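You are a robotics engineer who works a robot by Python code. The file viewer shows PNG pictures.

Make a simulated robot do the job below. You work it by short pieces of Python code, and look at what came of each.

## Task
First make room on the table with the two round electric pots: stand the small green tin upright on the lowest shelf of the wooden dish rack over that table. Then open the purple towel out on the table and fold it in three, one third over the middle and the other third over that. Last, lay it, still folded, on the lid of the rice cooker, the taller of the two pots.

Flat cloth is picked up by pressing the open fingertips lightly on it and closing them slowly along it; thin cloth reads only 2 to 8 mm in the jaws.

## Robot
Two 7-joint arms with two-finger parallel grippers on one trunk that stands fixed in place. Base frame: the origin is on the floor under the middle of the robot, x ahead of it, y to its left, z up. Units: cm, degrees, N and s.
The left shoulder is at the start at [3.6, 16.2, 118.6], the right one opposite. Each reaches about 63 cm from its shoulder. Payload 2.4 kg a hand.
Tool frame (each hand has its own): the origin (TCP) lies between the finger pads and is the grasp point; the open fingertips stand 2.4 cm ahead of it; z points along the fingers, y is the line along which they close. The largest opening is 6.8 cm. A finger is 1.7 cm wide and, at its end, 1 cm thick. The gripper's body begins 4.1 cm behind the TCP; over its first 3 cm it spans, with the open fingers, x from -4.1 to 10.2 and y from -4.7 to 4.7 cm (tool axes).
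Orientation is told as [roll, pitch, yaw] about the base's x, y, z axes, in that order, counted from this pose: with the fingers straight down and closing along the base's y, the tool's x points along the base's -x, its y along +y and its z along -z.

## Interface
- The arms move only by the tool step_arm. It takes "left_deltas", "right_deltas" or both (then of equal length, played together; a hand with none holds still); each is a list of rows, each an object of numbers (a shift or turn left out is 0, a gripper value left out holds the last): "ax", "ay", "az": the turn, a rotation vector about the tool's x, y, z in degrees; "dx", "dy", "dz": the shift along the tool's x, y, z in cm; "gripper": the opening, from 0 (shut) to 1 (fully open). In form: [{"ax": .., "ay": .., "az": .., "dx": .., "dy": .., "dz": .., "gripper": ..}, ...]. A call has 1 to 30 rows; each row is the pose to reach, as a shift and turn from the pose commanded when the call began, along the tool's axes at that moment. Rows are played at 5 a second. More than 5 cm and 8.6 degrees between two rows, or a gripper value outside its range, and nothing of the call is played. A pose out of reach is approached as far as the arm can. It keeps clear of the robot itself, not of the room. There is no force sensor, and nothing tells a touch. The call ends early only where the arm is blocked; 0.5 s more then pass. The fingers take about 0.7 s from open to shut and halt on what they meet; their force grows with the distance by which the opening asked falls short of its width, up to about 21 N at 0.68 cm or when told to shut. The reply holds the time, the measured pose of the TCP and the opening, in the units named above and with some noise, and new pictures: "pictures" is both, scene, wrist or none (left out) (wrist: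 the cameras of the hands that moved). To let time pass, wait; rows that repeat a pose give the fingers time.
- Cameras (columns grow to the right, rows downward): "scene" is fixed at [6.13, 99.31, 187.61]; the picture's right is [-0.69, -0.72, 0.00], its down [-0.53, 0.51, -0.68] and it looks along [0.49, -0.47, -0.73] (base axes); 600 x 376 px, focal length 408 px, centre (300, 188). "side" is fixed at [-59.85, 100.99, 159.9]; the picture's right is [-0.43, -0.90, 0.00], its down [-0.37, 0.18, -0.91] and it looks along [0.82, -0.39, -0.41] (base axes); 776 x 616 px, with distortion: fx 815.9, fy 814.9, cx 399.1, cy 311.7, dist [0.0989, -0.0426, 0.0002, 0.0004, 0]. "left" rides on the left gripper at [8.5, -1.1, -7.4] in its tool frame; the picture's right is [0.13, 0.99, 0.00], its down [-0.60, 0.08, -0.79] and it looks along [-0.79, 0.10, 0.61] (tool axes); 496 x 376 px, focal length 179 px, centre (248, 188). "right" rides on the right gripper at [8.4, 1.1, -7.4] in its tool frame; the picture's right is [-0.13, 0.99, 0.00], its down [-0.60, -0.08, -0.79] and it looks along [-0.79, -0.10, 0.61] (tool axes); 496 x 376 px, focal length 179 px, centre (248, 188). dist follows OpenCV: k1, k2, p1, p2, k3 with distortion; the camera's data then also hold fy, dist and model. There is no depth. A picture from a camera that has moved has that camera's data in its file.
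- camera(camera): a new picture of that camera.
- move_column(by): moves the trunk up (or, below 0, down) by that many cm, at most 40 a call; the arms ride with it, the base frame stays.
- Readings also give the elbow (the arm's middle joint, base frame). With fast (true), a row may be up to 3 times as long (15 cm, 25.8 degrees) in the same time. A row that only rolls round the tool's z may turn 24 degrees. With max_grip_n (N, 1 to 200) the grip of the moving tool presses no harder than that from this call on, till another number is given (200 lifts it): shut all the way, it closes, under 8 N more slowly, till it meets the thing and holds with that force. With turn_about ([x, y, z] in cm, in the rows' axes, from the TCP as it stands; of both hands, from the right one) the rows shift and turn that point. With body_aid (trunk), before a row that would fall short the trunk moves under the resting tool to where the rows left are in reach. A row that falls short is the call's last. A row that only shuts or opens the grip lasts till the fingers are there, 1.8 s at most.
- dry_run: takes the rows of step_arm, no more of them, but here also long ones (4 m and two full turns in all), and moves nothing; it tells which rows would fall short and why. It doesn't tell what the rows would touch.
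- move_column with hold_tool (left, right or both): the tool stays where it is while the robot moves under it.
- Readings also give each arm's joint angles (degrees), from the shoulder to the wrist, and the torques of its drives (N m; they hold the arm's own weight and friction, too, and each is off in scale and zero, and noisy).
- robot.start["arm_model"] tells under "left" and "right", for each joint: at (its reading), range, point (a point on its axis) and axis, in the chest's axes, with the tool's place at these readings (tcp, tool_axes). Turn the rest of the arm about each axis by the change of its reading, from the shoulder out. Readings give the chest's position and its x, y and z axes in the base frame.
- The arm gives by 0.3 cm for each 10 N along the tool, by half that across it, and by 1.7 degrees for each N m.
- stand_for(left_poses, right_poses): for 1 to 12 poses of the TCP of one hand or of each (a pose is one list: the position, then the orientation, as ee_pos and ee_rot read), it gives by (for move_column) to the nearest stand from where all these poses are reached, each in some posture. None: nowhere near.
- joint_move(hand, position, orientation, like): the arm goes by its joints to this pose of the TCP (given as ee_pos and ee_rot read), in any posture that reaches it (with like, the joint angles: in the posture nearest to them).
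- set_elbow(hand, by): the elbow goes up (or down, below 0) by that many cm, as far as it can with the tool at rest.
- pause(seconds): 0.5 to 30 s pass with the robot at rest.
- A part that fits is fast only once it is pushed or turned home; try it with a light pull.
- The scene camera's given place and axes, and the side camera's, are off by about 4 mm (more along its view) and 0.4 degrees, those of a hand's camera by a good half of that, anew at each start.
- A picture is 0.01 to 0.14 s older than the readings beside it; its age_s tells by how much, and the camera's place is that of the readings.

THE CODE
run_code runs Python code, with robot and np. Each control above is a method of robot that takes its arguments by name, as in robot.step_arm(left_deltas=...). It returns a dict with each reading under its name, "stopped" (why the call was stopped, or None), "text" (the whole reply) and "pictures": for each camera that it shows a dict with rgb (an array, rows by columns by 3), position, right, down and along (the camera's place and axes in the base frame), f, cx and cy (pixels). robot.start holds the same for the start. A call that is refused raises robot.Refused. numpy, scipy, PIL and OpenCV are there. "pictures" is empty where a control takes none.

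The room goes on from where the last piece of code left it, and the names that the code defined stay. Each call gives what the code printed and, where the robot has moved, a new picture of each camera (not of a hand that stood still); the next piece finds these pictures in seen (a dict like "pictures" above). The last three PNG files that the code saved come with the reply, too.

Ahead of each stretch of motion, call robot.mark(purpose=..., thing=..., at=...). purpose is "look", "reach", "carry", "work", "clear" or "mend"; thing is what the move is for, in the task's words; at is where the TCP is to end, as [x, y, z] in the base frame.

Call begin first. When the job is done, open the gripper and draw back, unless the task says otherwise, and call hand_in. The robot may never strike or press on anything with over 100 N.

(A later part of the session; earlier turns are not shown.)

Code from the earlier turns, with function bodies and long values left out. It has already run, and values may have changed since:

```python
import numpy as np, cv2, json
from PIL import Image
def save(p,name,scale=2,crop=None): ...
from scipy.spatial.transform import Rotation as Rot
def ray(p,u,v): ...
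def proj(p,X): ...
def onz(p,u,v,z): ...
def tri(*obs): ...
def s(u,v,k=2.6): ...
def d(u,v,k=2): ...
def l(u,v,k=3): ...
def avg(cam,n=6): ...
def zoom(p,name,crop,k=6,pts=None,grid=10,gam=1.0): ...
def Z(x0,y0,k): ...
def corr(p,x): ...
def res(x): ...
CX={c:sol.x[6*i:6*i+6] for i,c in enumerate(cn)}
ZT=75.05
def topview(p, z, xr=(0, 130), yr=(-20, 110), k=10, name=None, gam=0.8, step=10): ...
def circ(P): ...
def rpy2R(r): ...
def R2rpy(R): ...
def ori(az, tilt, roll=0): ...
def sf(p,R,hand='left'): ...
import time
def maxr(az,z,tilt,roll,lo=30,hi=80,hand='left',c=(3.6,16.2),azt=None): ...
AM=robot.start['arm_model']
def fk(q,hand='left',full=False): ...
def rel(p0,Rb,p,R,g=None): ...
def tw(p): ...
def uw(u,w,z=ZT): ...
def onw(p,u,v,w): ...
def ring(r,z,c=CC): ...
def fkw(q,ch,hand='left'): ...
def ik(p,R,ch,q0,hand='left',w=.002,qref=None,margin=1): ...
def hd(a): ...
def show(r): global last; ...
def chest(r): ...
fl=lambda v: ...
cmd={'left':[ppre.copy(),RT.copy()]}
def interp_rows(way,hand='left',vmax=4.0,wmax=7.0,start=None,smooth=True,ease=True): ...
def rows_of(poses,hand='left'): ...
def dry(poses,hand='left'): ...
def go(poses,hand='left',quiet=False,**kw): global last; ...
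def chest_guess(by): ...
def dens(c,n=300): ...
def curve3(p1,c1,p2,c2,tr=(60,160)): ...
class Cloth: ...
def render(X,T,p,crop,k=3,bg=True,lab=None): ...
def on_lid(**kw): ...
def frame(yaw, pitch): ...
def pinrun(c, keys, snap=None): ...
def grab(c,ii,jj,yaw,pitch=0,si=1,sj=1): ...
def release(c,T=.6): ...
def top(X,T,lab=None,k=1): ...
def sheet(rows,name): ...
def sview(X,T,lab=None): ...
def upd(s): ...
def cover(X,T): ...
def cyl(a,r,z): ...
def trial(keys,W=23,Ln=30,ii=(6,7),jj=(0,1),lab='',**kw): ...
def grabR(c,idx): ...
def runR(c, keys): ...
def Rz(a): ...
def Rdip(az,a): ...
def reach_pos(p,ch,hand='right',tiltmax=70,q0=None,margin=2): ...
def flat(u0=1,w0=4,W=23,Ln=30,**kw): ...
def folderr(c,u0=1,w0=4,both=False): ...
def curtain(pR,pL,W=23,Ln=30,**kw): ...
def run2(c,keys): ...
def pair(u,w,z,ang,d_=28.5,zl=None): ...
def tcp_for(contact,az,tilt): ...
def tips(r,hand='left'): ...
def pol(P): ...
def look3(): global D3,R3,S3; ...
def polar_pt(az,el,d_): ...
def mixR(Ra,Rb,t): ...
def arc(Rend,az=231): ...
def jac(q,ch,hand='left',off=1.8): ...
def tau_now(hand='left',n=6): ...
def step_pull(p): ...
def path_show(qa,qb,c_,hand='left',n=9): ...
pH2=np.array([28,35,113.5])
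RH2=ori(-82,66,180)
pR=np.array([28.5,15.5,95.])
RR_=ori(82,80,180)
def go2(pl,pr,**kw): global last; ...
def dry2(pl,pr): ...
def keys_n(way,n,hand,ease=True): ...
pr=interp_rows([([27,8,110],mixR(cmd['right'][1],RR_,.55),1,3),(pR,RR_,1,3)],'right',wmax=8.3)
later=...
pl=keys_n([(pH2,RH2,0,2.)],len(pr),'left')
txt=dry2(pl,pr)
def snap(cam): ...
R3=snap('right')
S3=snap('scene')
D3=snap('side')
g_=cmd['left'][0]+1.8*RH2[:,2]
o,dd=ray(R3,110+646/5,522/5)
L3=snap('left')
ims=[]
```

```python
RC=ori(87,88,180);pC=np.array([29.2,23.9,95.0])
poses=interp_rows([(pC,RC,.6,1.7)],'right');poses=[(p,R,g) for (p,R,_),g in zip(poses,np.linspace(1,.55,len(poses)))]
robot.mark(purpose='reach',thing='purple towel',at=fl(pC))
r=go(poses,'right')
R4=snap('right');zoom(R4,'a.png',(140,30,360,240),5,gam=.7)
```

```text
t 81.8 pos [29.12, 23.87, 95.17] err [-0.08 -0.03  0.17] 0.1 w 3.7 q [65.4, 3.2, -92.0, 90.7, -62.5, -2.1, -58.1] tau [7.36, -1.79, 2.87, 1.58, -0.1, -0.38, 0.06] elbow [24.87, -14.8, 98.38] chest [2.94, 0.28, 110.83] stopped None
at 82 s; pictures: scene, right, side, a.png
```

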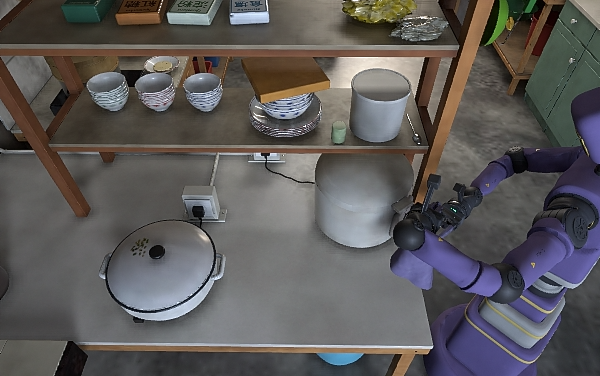

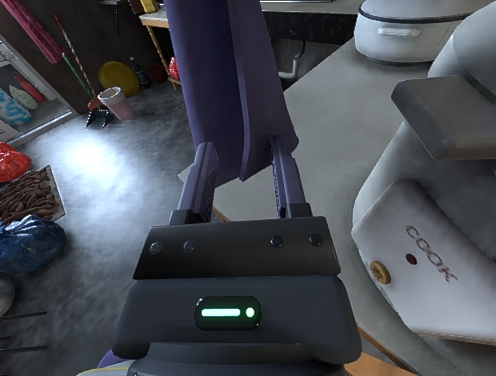

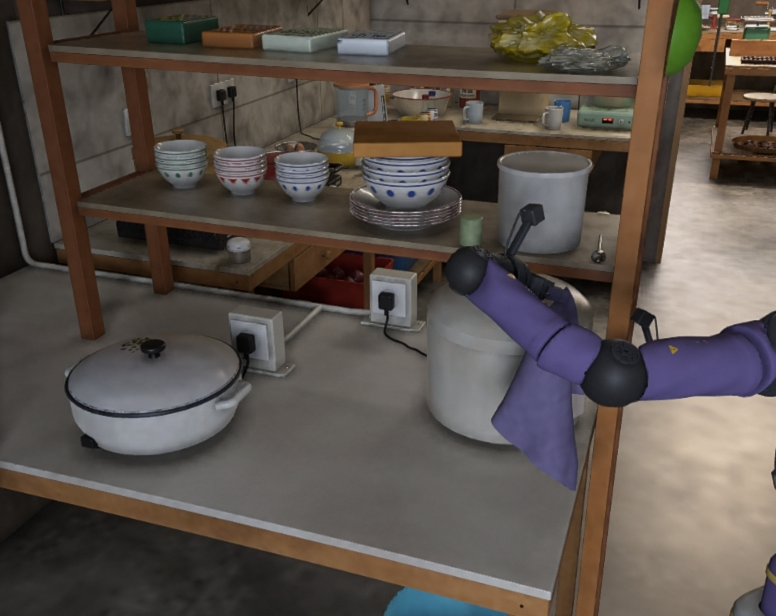

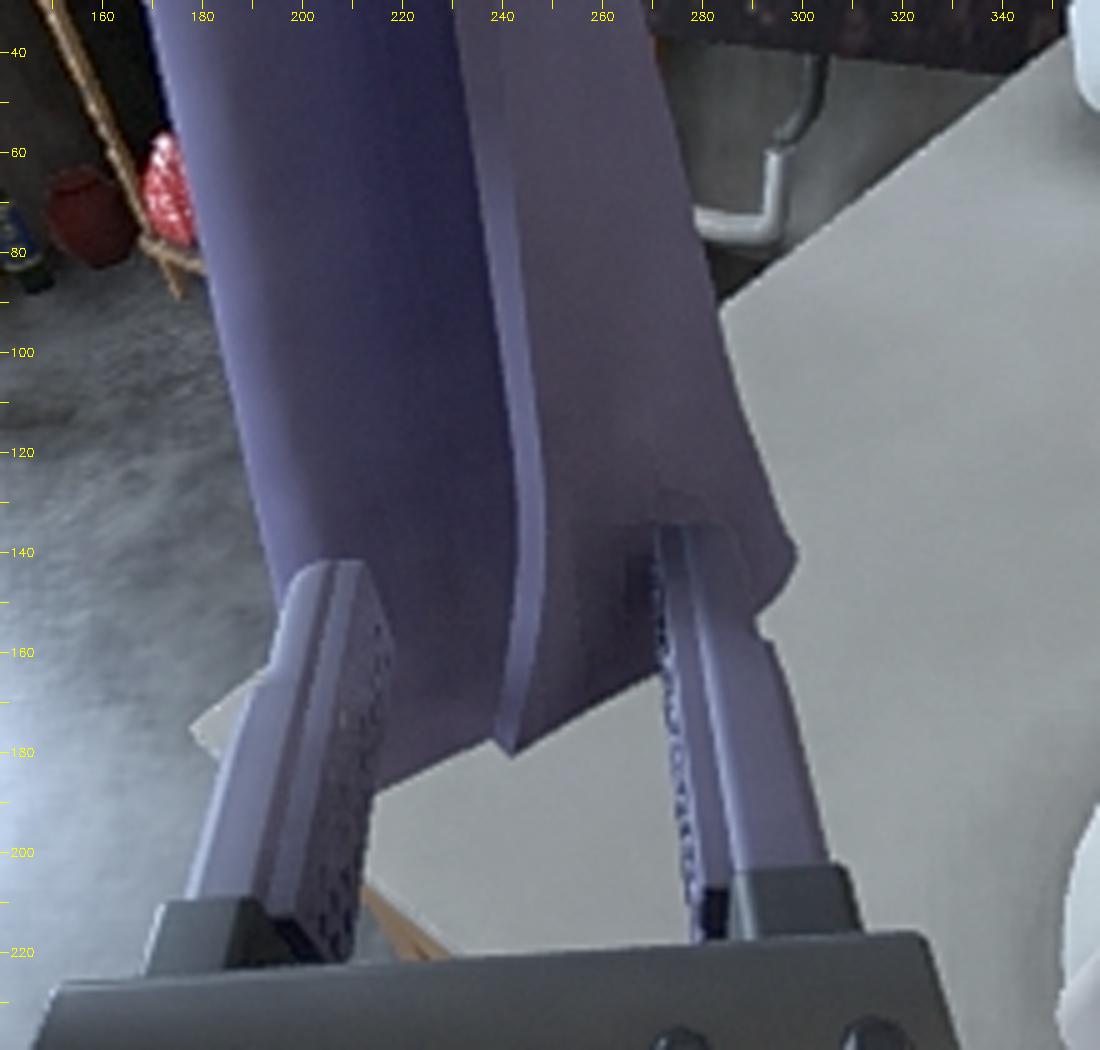

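```python
X,e=tri((R3,110+646/5,522/5),(R4,140+503/5,30+748/5));print(X,e,RC.T@(X-np.array(last['right_ee_pos'])))
hem3=[(110+x/5,y/5) for x,y in [(646,522),(650,450),(650,350),(640,250),(615,130),(590,0)]]
hem4=[(140+x/5,30+y/5) for x,y in [(503,748),(518,660),(529,570),(528,480),(515,380),(503,240),(480,100),(465,0)]]
E=curve3(R4,hem4,R3,hem3,(7,25))
for p in E: print(p,RC.T@(p[:3]-np.array(last['right_ee_pos'])))
```

```text
[28.95 25.59 92.52] [0.27, 0.27] [-2.59 -0.26  1.8 ]
[29.52 21.07 98.31  2.12] [ 3.04  0.54 -2.88]
[29.72 21.61 98.7   0.05] [ 3.45  0.71 -2.35]
[29.81 23.21 98.21  0.1 ] [ 3.01  0.72 -0.72]
[29.86 24.68 98.13  0.03] [2.99 0.7  0.74]
[29.86 25.49 98.76  0.09] [3.64 0.65 1.53]
[29.89 27.18 99.38  0.06] [4.32 0.59 3.2 ]
[29.35 40.62 96.69 13.24] [ 2.1  -0.65 16.68]
[29.35 41.04 98.31 32.77] [ 3.73 -0.67 17.04]
at 82 s; pictures: none, as the robot has not moved
```

```python
D4=corr(avg('side',5),CX['D']);L4=corr(avg('left',3),CX['L']);S4=corr(avg('scene',4),CX['S'])
cand=np.array([X,[29.2,23.3,94.1]])
zoom(D4,'a.png',(550,360,630,430),14,gam=.6,pts=np.vstack([cand,tips(last,'right')]))
zoom(L4,'b.png',(200,90,300,200),10,gam=.5,pts=cand)
zoom(S4,'c.png',(400,190,470,260),14,gam=.6,pts=cand)
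```

```text
at 83 s; pictures: a.png, b.png, c.png
```

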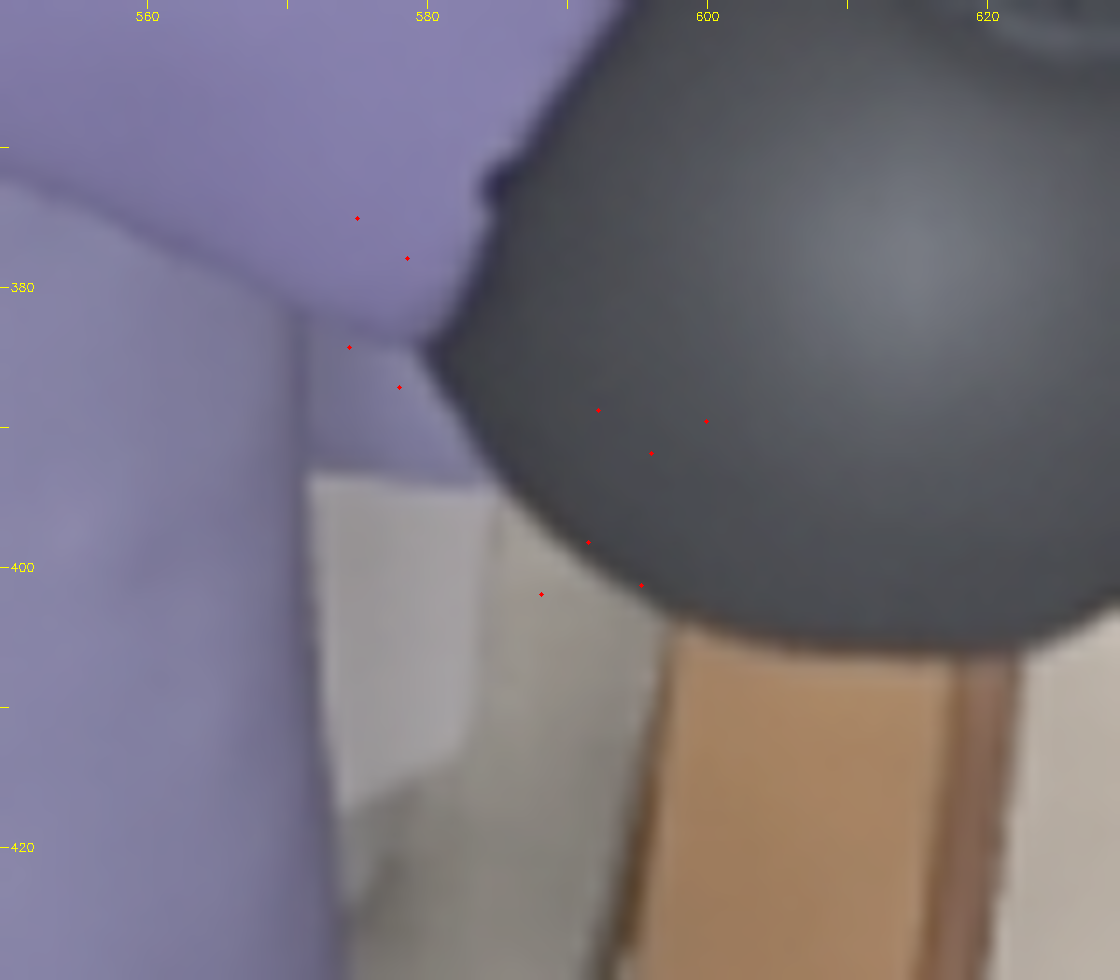

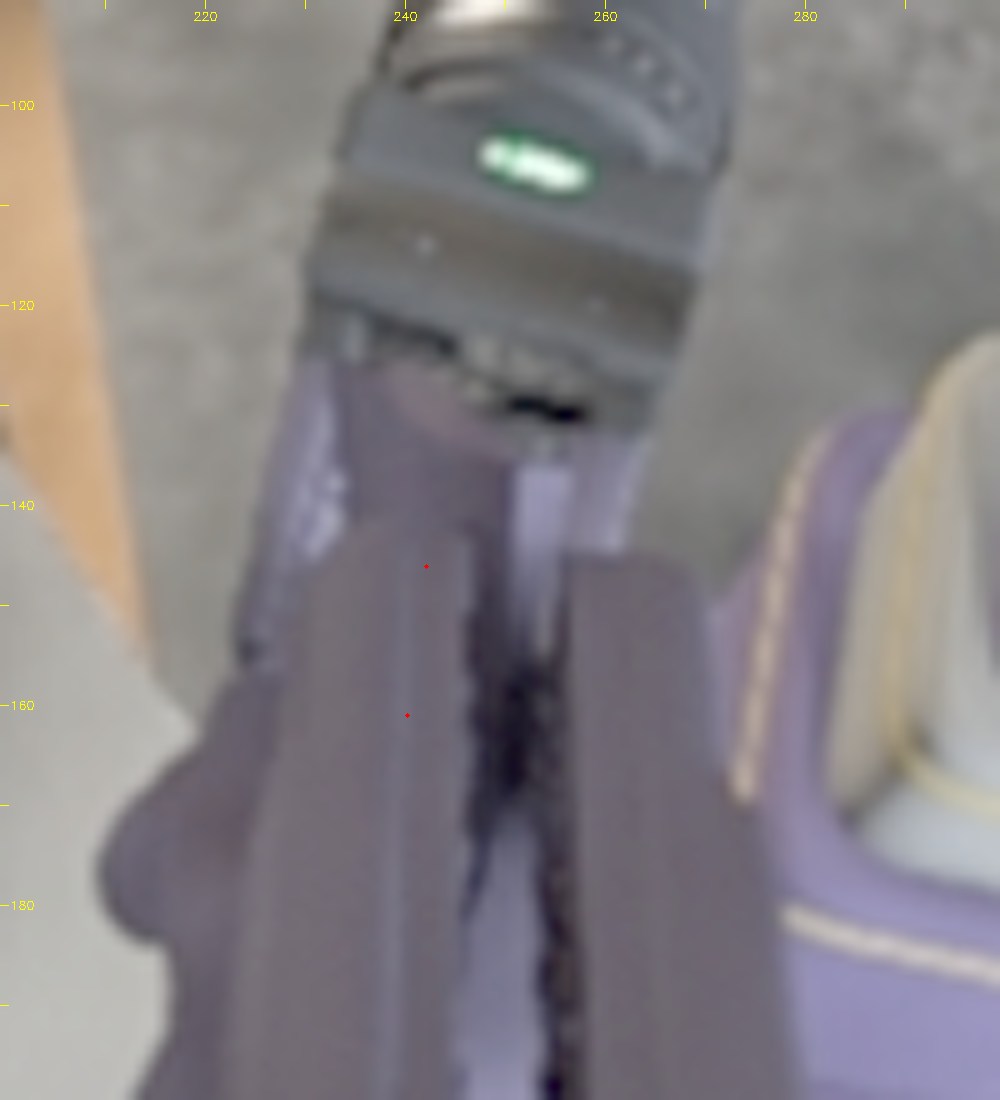

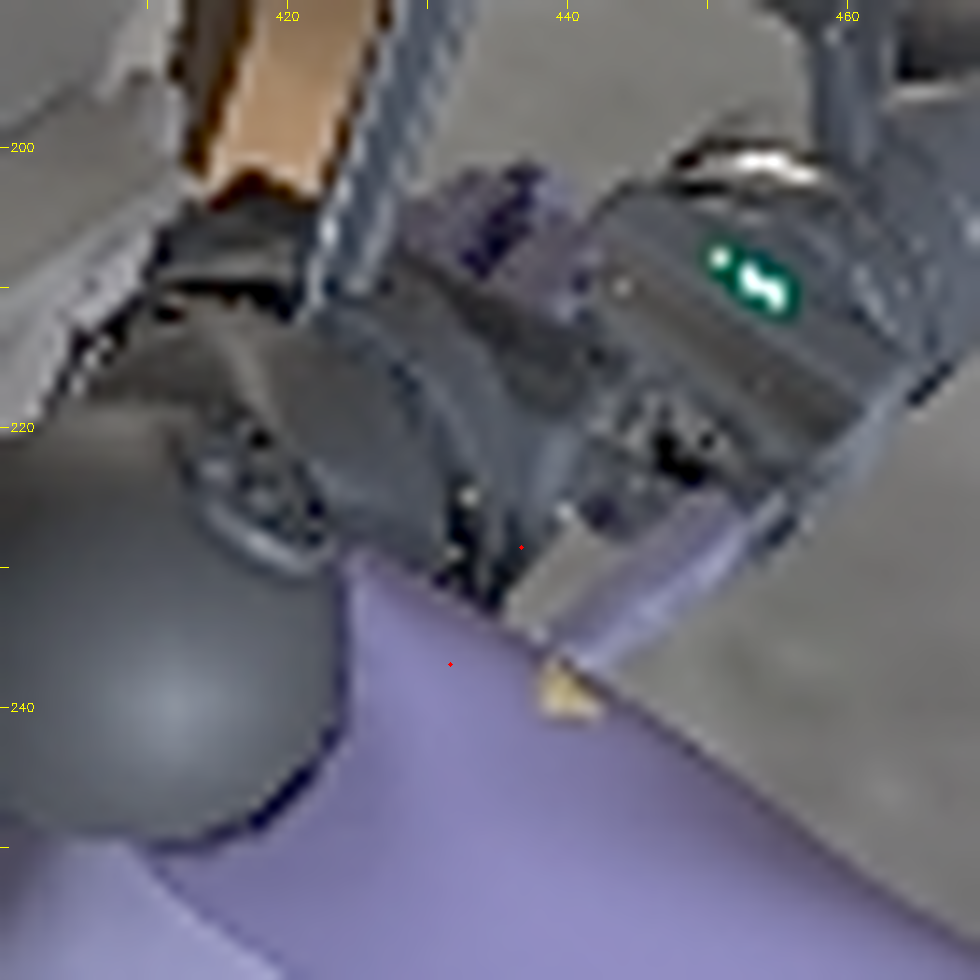

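```python
low4=[(140+x/5,30+y/5) for x,y in [(512,755),(550,732),(600,702),(655,675),(758,612),(795,560)]]
E=curve3(R4,low4,D4,[(545,390.5),(572,393.6),(584,394.7),(600,396)],(10,24))
for p in E: print(p,RC.T@(p[:3]-np.array(last['right_ee_pos'])),proj(D4,p[:3]))
low3=[(110+x/5,y/5) for x,y in [(655,522),(700,485),(760,450),(810,415),(825,385)]]
print(curve3(R3,low3,D3,[(545,390),(572,391.2),(584,391.2),(604,391)],(14,30)))
R5=snap('right');zoom(R5,'a.png',(140,30,360,240),4,gam=.7)
```

```text
[28.97 24.79 93.51  0.08] [-1.63 -0.2   0.97] [[592.84 395.49]]
[29.54 25.21 93.4   0.14] [-1.72  0.35  1.42] [[588.32 394.94]]
[30.34 25.85 93.2   0.12] [-1.9   1.11  2.11] [[581.81 394.6 ]]
[31.26 26.46 92.98  0.09] [-2.1   2.    2.77] [[575.01 393.93]]
[33.2  27.91 92.62  0.04] [-2.4   3.86  4.34] [[560.1  392.24]]
[34.08 29.07 92.62  0.11] [-2.36  4.68  5.54] [[550.96 391.25]]
[[29.34 23.59 93.84  0.11]
 [30.32 24.7  93.56  0.02]
 [31.68 25.94 93.12  0.07]
 [32.95 27.14 92.81  0.06]
 [33.48 28.04 92.79  0.11]]
at 83 s; pictures: a.png
```

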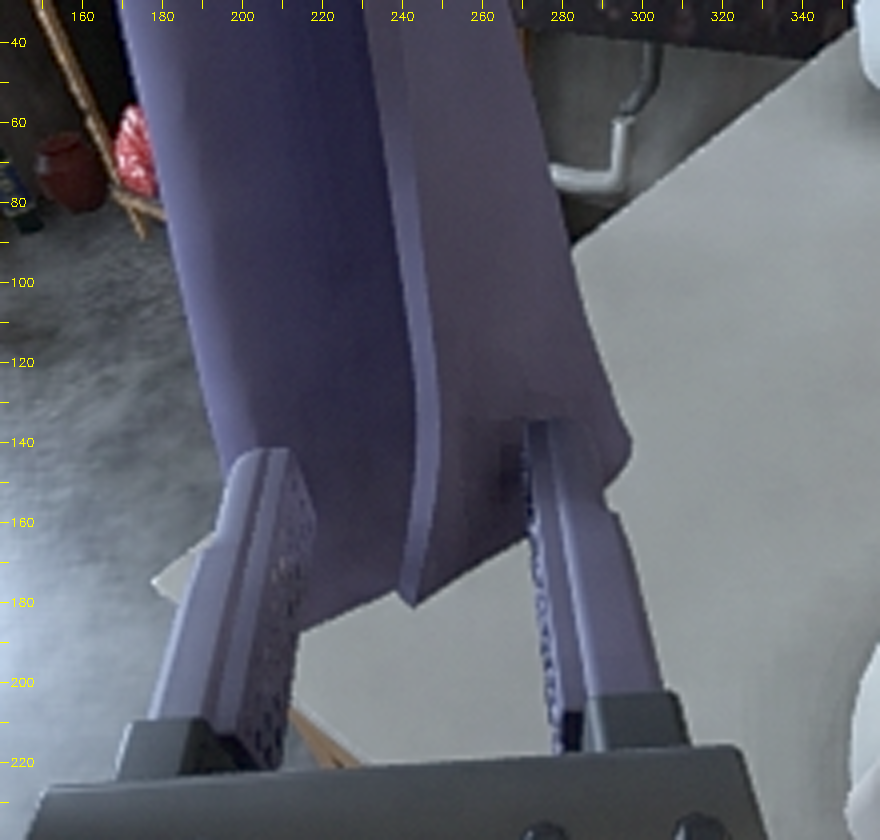

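```python
RC=ori(60,88,180);pC=np.array([31.3,26.1,94.55])-2.4*hd(60)
poses=interp_rows([(pC,RC,.55,1.)],'right',wmax=7);print(dry(poses,'right'))
robot.mark(purpose='reach',thing='purple towel',at=fl(pC))
r=go(poses,'right')
R4=snap('right');zoom(R4,'a.png',(140,30,360,240),4,gam=.7)
```

```text
every row is in reach
t 84.0 pos [29.9, 23.98, 94.79] err [-0.2  -0.04  0.24] 0.4 w 3.7 q [76.7, -5.8, -110.8, 98.5, -32.3, -51.5, -72.6] tau [6.79, -1.66, 3.03, 0.75, -0.89, -0.12, 0.06] elbow [26.44, -11.3, 101.67] chest [2.87, 0.38, 110.63] stopped None
at 84 s; pictures: scene, right, side, a.png
```

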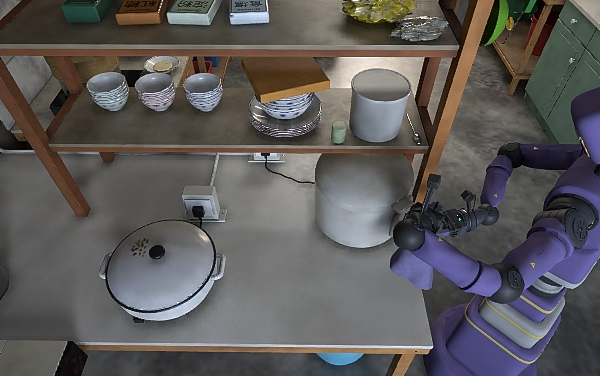

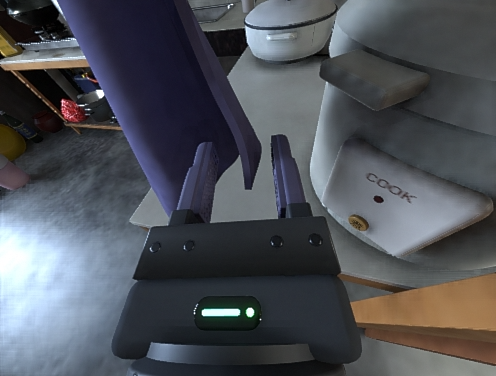

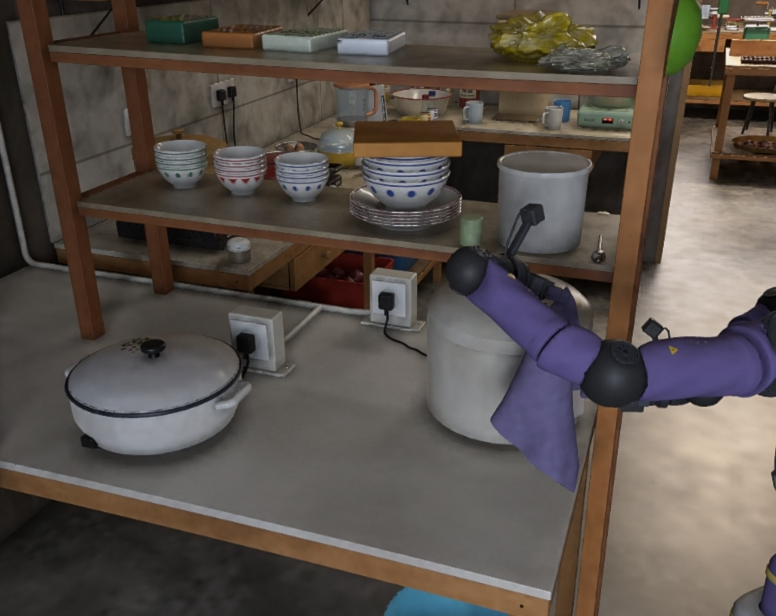

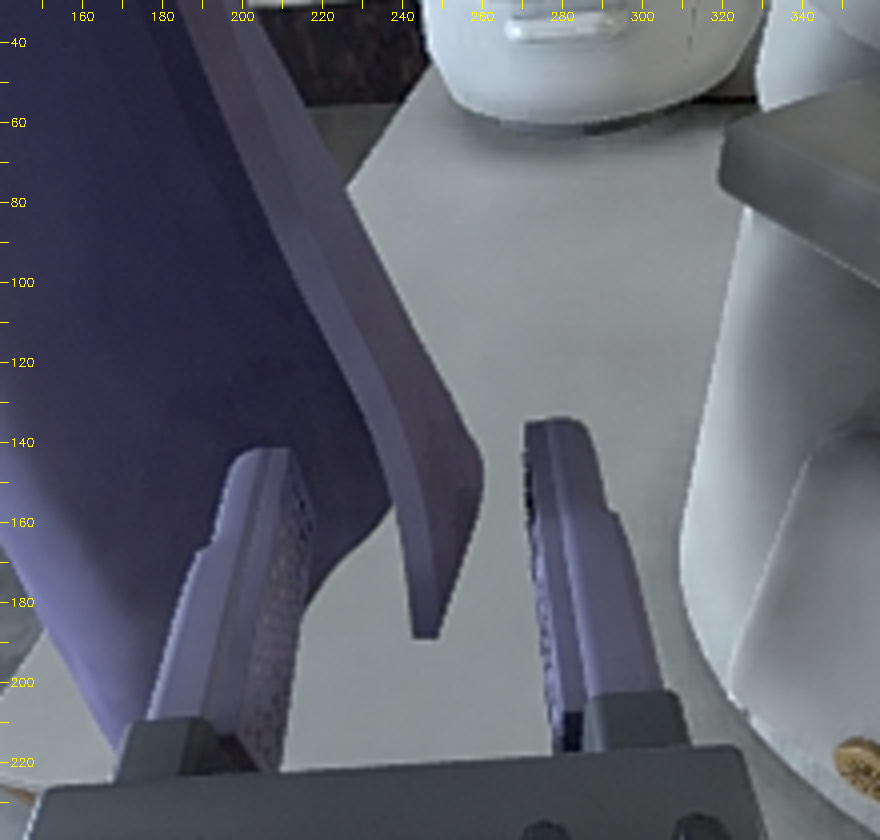

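```python
pC2=pC+.7*hd(60)+[0,0,-.1]
robot.mark(purpose='reach',thing='purple towel',at=fl(pC2))
r=go([(pC+.4*hd(60),RC,.5),(pC2,RC,.35),(pC2,RC,0)],'right')
R4=snap('right');zoom(R4,'a.png',(140,30,360,240),4,gam=.7)
```

```text
t 85.4 pos [30.26, 24.59, 94.68] err [-0.19 -0.04  0.23] 0.3 w 0.32 q [76.6, -7.0, -110.4, 95.9, -32.2, -50.1, -72.1] tau [6.61, -1.97, 2.83, 1.01, -0.87, -0.22, 0.04] elbow [26.44, -11.14, 101.89] chest [2.87, 0.38, 110.64] stopped None
at 86 s; pictures: scene, right, side, a.png
```

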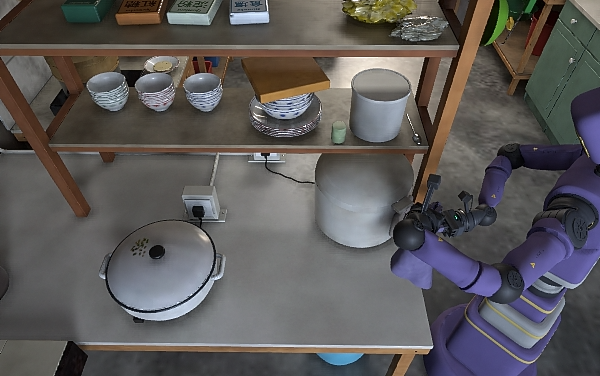

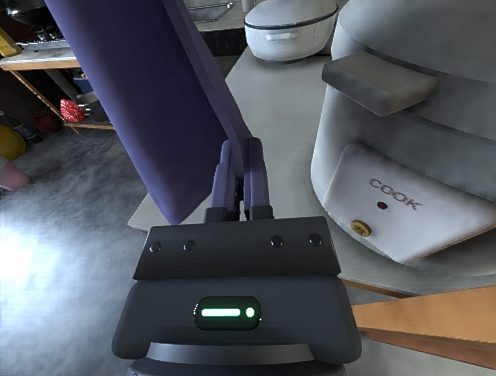

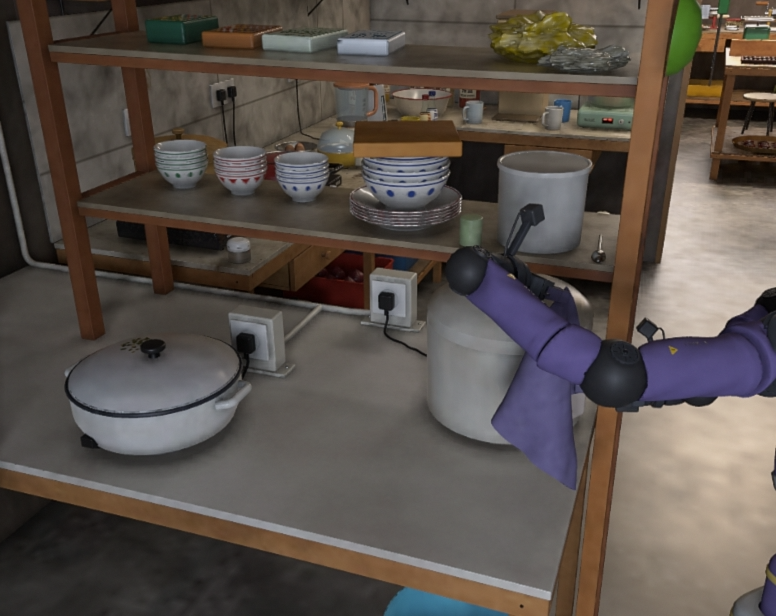

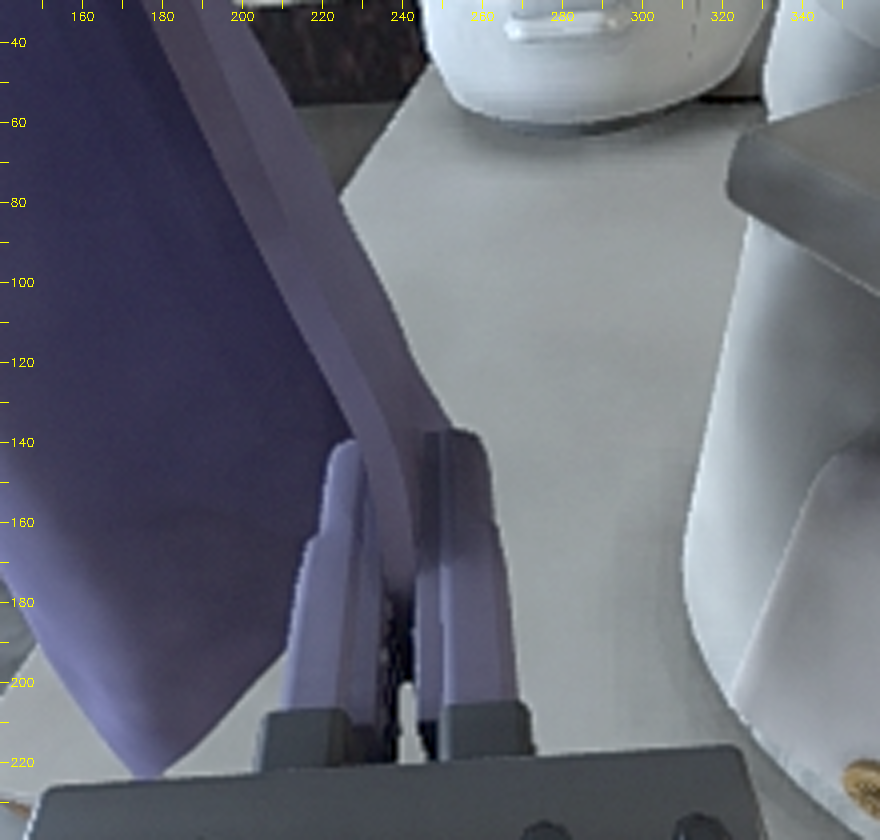

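```python
def poseL(g,az,tilt,rl=180): R=ori(az,tilt,rl);return (np.array(g)-1.8*R[:,2],R)
def poseR(g,az,tilt,rl=180): R=ori(az,tilt,rl);return (np.array(g)-1.5*R[:,2],R)
def gdist(a,b): return np.linalg.norm(a[0]+1.8*a[1][:,2]-b[0]-1.5*b[1][:,2])
print('now',gdist(cmd['left'],cmd['right']))
for u,w,az,tl in [(-1,14,95,70),(-1,12,95,75),(-2,11,100,75),(-3,9,100,80),(0,12,90,80)]:
    gR,gL=pair(u,w,101.5,-15,19.2)
    pl=keys_n([poseL(gL,-25,62)+(0,3)],14,'left');pr=keys_n([poseR(gR,az,tl)+(0,3)],14,'right')
    print(u,w,az,tl,gR,gL,[round(gdist(a,b),1) for a,b in zip(pl,pr)][::3],dry2(pl,pr)[:160])
```

```text
now 20.04313649873665
-1 14 95 70 [ 21.29  32.34 101.5 ] [ 30.89  48.97 101.5 ] [np.float64(19.6), np.float64(17.3), np.float64(15.3), np.float64(16.8), np.float64(18.7)] every row is in reach
-1 12 95 75 [ 19.88  33.76 101.5 ] [ 29.48  50.39 101.5 ] [np.float64(19.6), np.float64(17.3), np.float64(15.3), np.float64(16.9), np.float64(18.7)] every row is in reach
-2 11 100 75 [ 18.46  33.76 101.5 ] [ 28.06  50.39 101.5 ] [np.float64(19.6), np.float64(17.5), np.float64(15.2), np.float64(16.8), np.float64(18.7)] every row is in reach
-3 9 100 80 [ 16.34  34.46 101.5 ] [ 25.94  51.09 101.5 ] [np.float64(19.7), np.float64(17.4), np.float64(15.3), np.float64(16.8), np.float64(18.7)] every row is in reach
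0 12 90 80 [ 20.59  34.46 101.5 ] [ 30.19  51.09 101.5 ] [np.float64(19.6), np.float64(17.3), np.float64(15.4), np.float64(16.9), np.float64(18.7)] every row is in reach
at 86 s; pictures: scene, side
```

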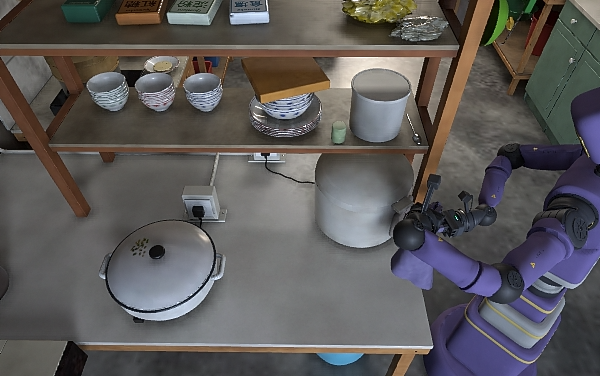

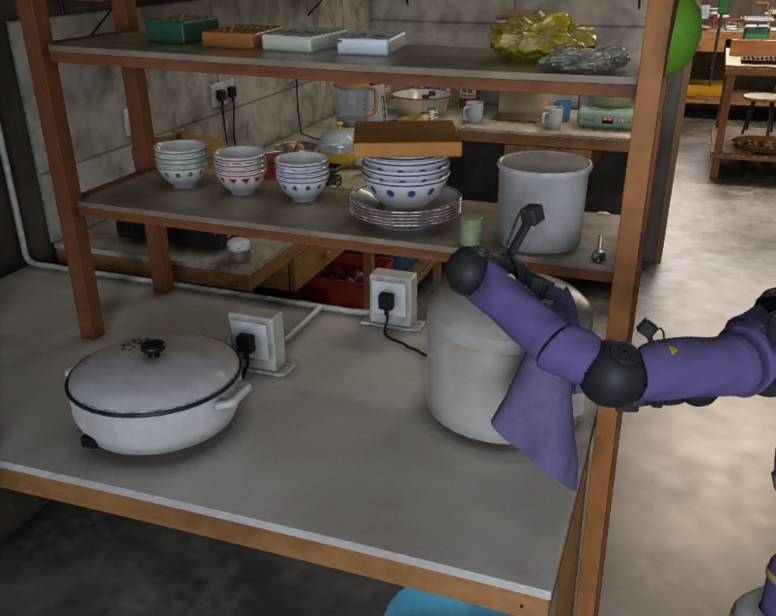

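```python
import time
look3(); L3=corr(avg('left',3),CX['L'])
zoom(S3,'s.png',(150,40,450,300),k=4,gam=.8)
zoom(D3,'d.png',(250,150,650,520),k=3,gam=.8)
a=np.hstack([L3['rgb'],R3['rgb']]);Image.fromarray(cv2.resize(a,None,fx=1.6,fy=1.6,interpolation=cv2.INTER_CUBIC)).save('h.png')
```

```text
at 86 s; pictures: s.png, d.png, h.png
```

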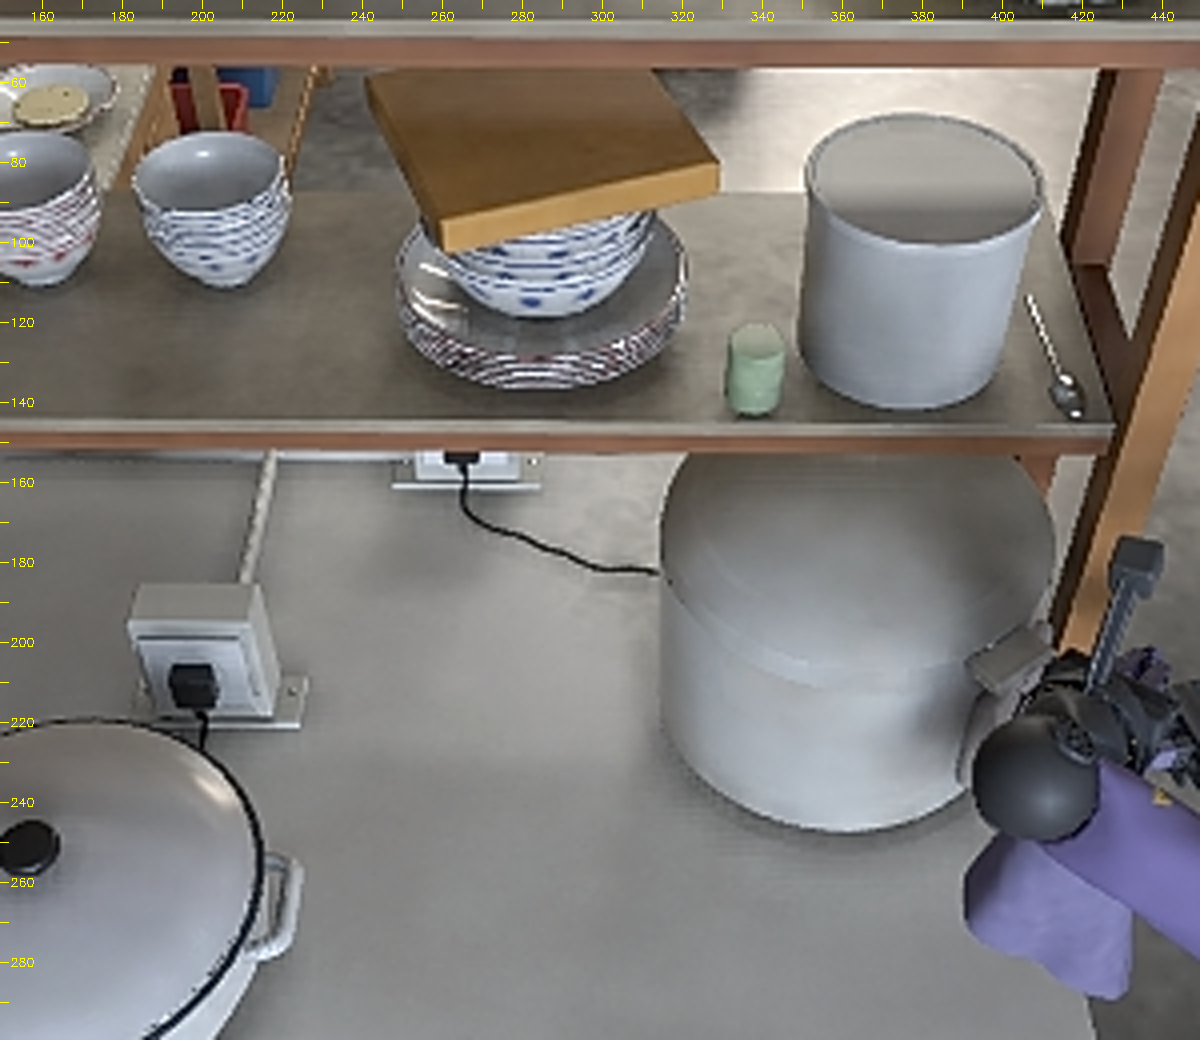

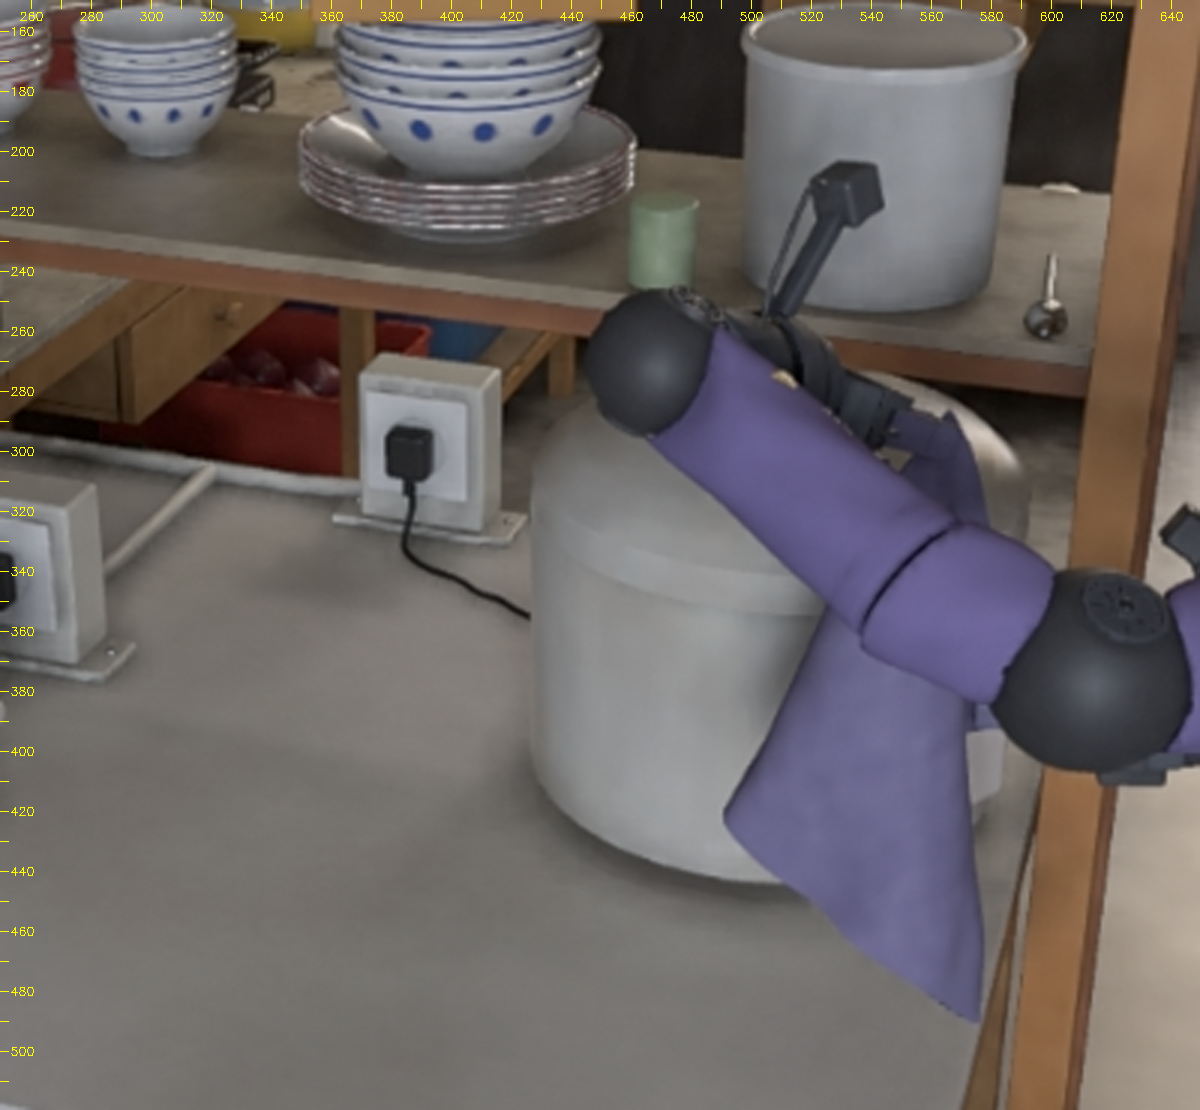

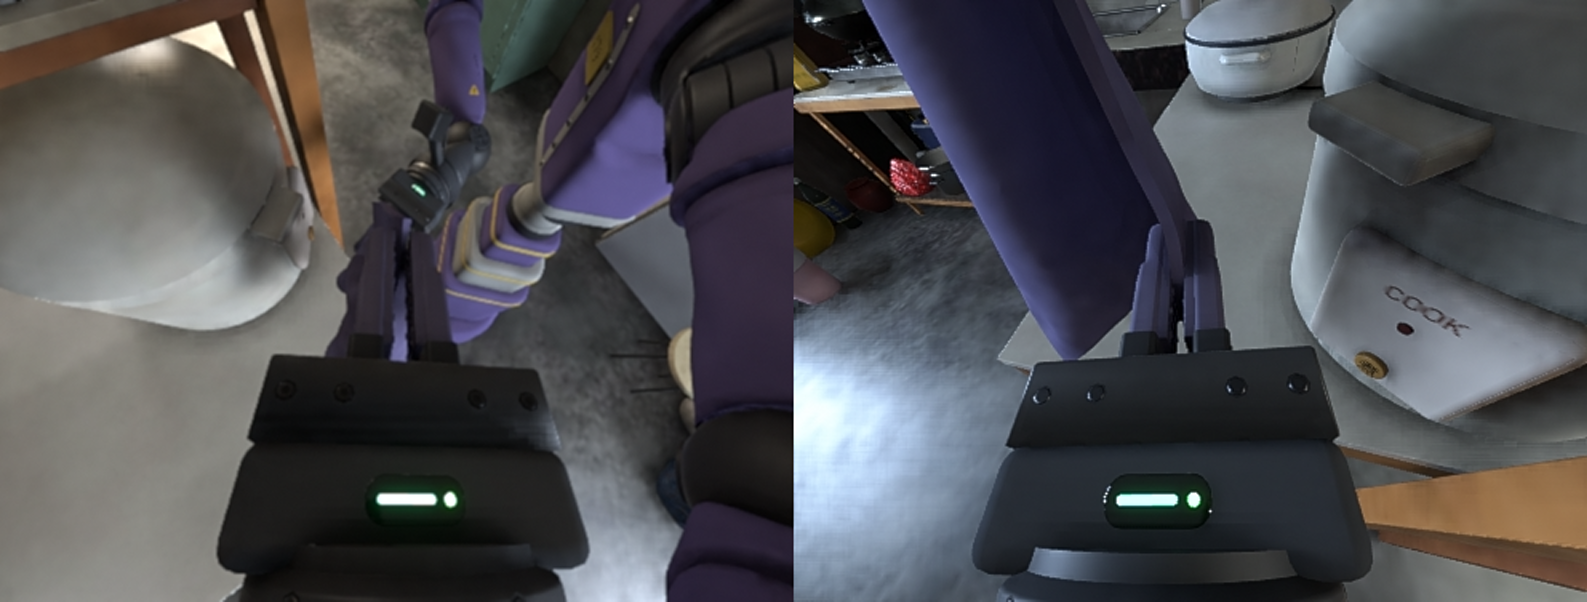

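```python
ch=chest(last);qR=last['right_joint angles'];qL=last['left_joint angles']
print(ch[0],qR,qL)
def best(g,hand,azs,tls,q0,rl=180,chh=None):
    out=[]
    for az in azs:
        for tl in tls:
            p,R=(poseR if hand=='right' else poseL)(g,az,tl,rl)
            q,e,ea=ik(p,R,chh or ch,q0,hand)
            if e<.05 and ea<.3: out.append((az,tl,np.round(q).astype(int)))
    return out
for u,w in [(0,10),(0,8),(-1,8),(-2,8),(-2,6),(-3,6),(-4,6),(-4,4),(2,12),(2,10)]:
    for z in (100,97):
        o=best(uw(u,w,z),'right',[80,90,100,110],[60,70,80],qR)
        print(u,w,z,[(a,b,c[3]) for a,b,c in o])
```

```text
[  2.87   0.38 110.64] [76.6, -7.0, -110.4, 95.9, -32.2, -50.1, -72.1] [-42.5, 91.3, 73.5, 70.1, -26.4, 110.3, -72.2]
0 10 100 []
0 10 97 []
0 8 100 []
0 8 97 []
-1 8 100 []
-1 8 97 []
-2 8 100 []
-2 8 97 []
-2 6 100 []
-2 6 97 []
-3 6 100 []
-3 6 97 []
-4 6 100 []
-4 6 97 []
-4 4 100 []
-4 4 97 []
2 12 100 []
2 12 97 []
2 10 100 []
2 10 97 []
at 86 s; pictures: none, as the robot has not moved
```

```python
print(AM['right']['range'])
for u,w,az,tl in [(-1,14,95,70),(-1,12,95,75),(-2,11,100,75),(-3,9,100,80),(0,12,90,80),(-2,8,100,80),(-3,6,100,85),(-3,6,110,85),(0,9,100,88)]:
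    p,R=poseR(uw(u,w,101.5),az,tl)
    q,e,ea=ik(p,R,ch,qR,'right')
    t=dry(keys_n([(p,R,0,3)],14,'right'),'right')
    print(u,w,az,tl,np.round(p,1),np.round(q),round(e,2),round(ea,2),t[:200])
```

```text
[[-66.0, 170.0], [-23.0, 147.0], [-147.0, 147.0], [2.0, 144.0], [-164.0, 164.0], [-115.0, 115.0], [-172.0, 172.0]]
-1 14 95 70 [ 21.4  30.9 102. ] [ 113.  -21. -109.   89.  -10.   -9.  -58.] 0.0 0.01 every row is in reach
-1 12 95 75 [ 20.   32.3 101.9] [ 101.  -22. -104.   88.    5.  -13.  -86.] 0.01 0.02 every row is in reach
-2 11 100 75 [ 18.7  32.3 101.9] [  99.  -22. -102.   87.   15.   -8.  -99.] 0.02 0.05 every row is in reach
-3 9 100 80 [ 16.6  33.  101.8] [  81.  -22.  -94.   88.   32.  -15. -135.] 0.05 0.07 every row is in reach
0 12 90 80 [ 20.6  33.  101.8] [  91.  -22. -101.   87.    0.  -20.  -91.] 0.01 0.02 every row is in reach
-2 8 100 80 [ 16.6  34.4 101.8] [  74.  -22.  -90.   87.   43.  -17. -154.] 1.26 1.23 right hand would fall short: row 12, 13, 14 (row 12: joint 2 at its end (1 is at the shoulder); short by 0.7 cm and 2.0 degrees; no clear posture reaches the last pose from here; with body_aid the rob
-3 6 100 85 [ 14.5  35.1 101.6] [  65.  -22.  -90.   89.   30.  -16. -150.] 2.03 1.63 right hand would fall short: row 12, 13, 14 (row 12: joint 2 at its end (1 is at the shoulder); short by 1.0 cm and 2.0 degrees; no clear posture reaches the last pose from here; with body_aid the rob
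-3 6 110 85 [ 14.7  35.2 101.6] [ 69. -22. -90.  84. -95.  11. -21.] 2.23 2.06 right hand would fall short: row 11, 12, 13, 14 (row 11: joint 2 at its end (1 is at the shoulder); short by 0.3 cm and 1.0 degrees; no clear posture reaches the last pose from here; with body_aid the
0 9 100 88 [ 18.7  35.1 101.6] [  70.  -22.  -90.   80.   49.   -7. -164.] 1.31 0.67 right hand would fall short: row 13, 14 (row 13: joint 2 at its end (1 is at the shoulder); short by 0.9 cm and 2.0 degrees; no clear posture reaches the last pose from here; with body_aid the robot l
at 86 s; pictures: scene, side
```

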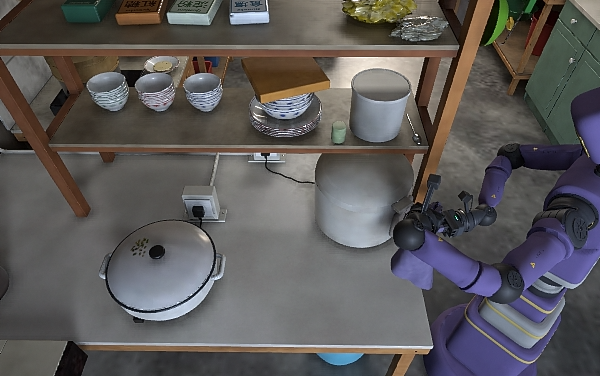

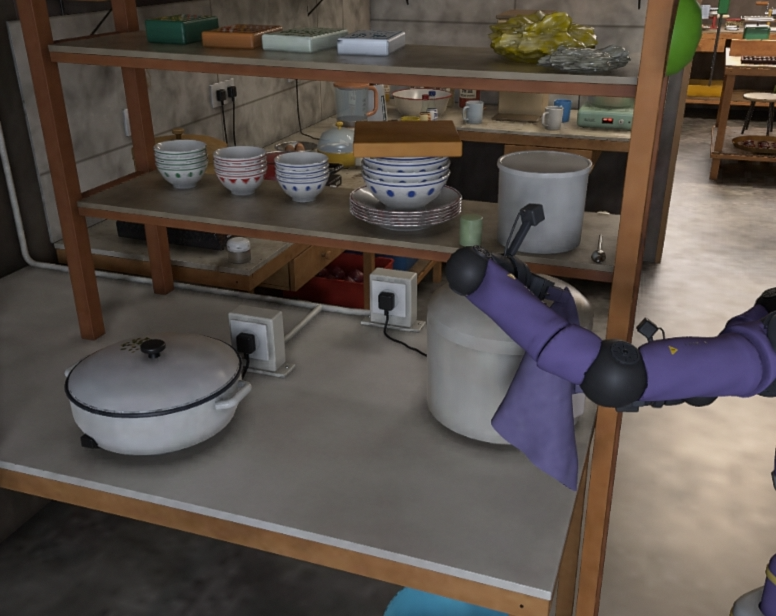

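```python
def curtain2(pR,pL,c_=2.1,mu=.7,drag=3):
    c=Cloth(W=24,Ln=24,nx=15,ny=15,th=.4,c=c_,mu=mu,drag=drag)
    e=(pL-pR);d_=np.linalg.norm(e);e=e/d_;dn=np.array([0,0,-1.]);dn-=e*(dn@e);dn/=np.linalg.norm(dn);n=np.cross(e,dn)
    h=24/14
    c.X=pR+(c.uv[:,1:]-h)*e*d_/(11*h)+(c.uv[:,:1]-h)*dn+.2*np.sin(c.uv[:,1:]/24*np.pi)*n
    c.pin=np.array([c.I[1,1],c.I[1,12]]);c.h2=c.X[c.pin].copy();c.cooker=True
    return c
def laysim(s,e,mu=.7,c_=2.1):
    a,b=pair(s[0],s[1],99.5,s[2],18.8);c=curtain2(a,b,c_,mu)
    A,B=pair(e[0],e[1],76.5,e[2],18.8)
    ks=[(.5,a,b)]
    for f,z in [(0,97.8),(.12,96),(.3,92),(.55,86),(.8,80.5),(1,76.5)]:
        p=a+(A-a)*f;q=b+(B-b)*f;p[2]=q[2]=z;ks.append((.35,p,q))
    o=run2(c,ks);o.append(release(c,.6))
    X=o[-1];print(s,e,mu,'cover',round(cover(X,c.T)),'zmax',round(X[:,2].max()-ZT,1),'zmin',round(X[:,2].min()-ZT,1),'C,B,A,D',np.round(tw(X[[c.I[0,0],c.I[0,-1],c.I[-1,-1],c.I[-1,0]]]),1).tolist())
    return [sview(o[3],c.T),sview(o[5],c.T),sview(o[-1],c.T),top(X,c.T)]
t0=time.time()
rows=[laysim((-1,12,-15),(3,30,-10)),laysim((-1,12,-20),(1.5,28,0)),laysim((-1,12,-20),(2,27,0),mu=1.0),laysim((0,13,-20),(3,30,-10),mu=1.0)]
sheet(rows,'sim.png');print(time.time()-t0)
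```

```text
(-1, 12, -15) (3, 30, -10) 0.7 cover 494 zmax 0.6 zmin -2.7 C,B,A,D [[1.4, 31.5], [24.9, 27.0], [21.1, 10.4], [-0.8, 14.6]]
(-1, 12, -20) (1.5, 28, 0) 0.7 cover 513 zmax 1.9 zmin -1.8 C,B,A,D [[-0.4, 29.8], [23.3, 28.1], [20.3, 7.9], [-2.4, 12.4]]
(-1, 12, -20) (2, 27, 0) 1.0 cover 498 zmax 1.9 zmin -3.5 C,B,A,D [[-0.0, 28.8], [21.4, 26.3], [20.1, 6.5], [-0.6, 12.2]]
(0, 13, -20) (3, 30, -10) 1.0 cover 513 zmax 1.9 zmin -1.8 C,B,A,D [[1.6, 31.7], [25.0, 27.6], [21.1, 7.5], [-1.5, 12.8]]
23.420701026916504
at 86 s; pictures: sim.png
```

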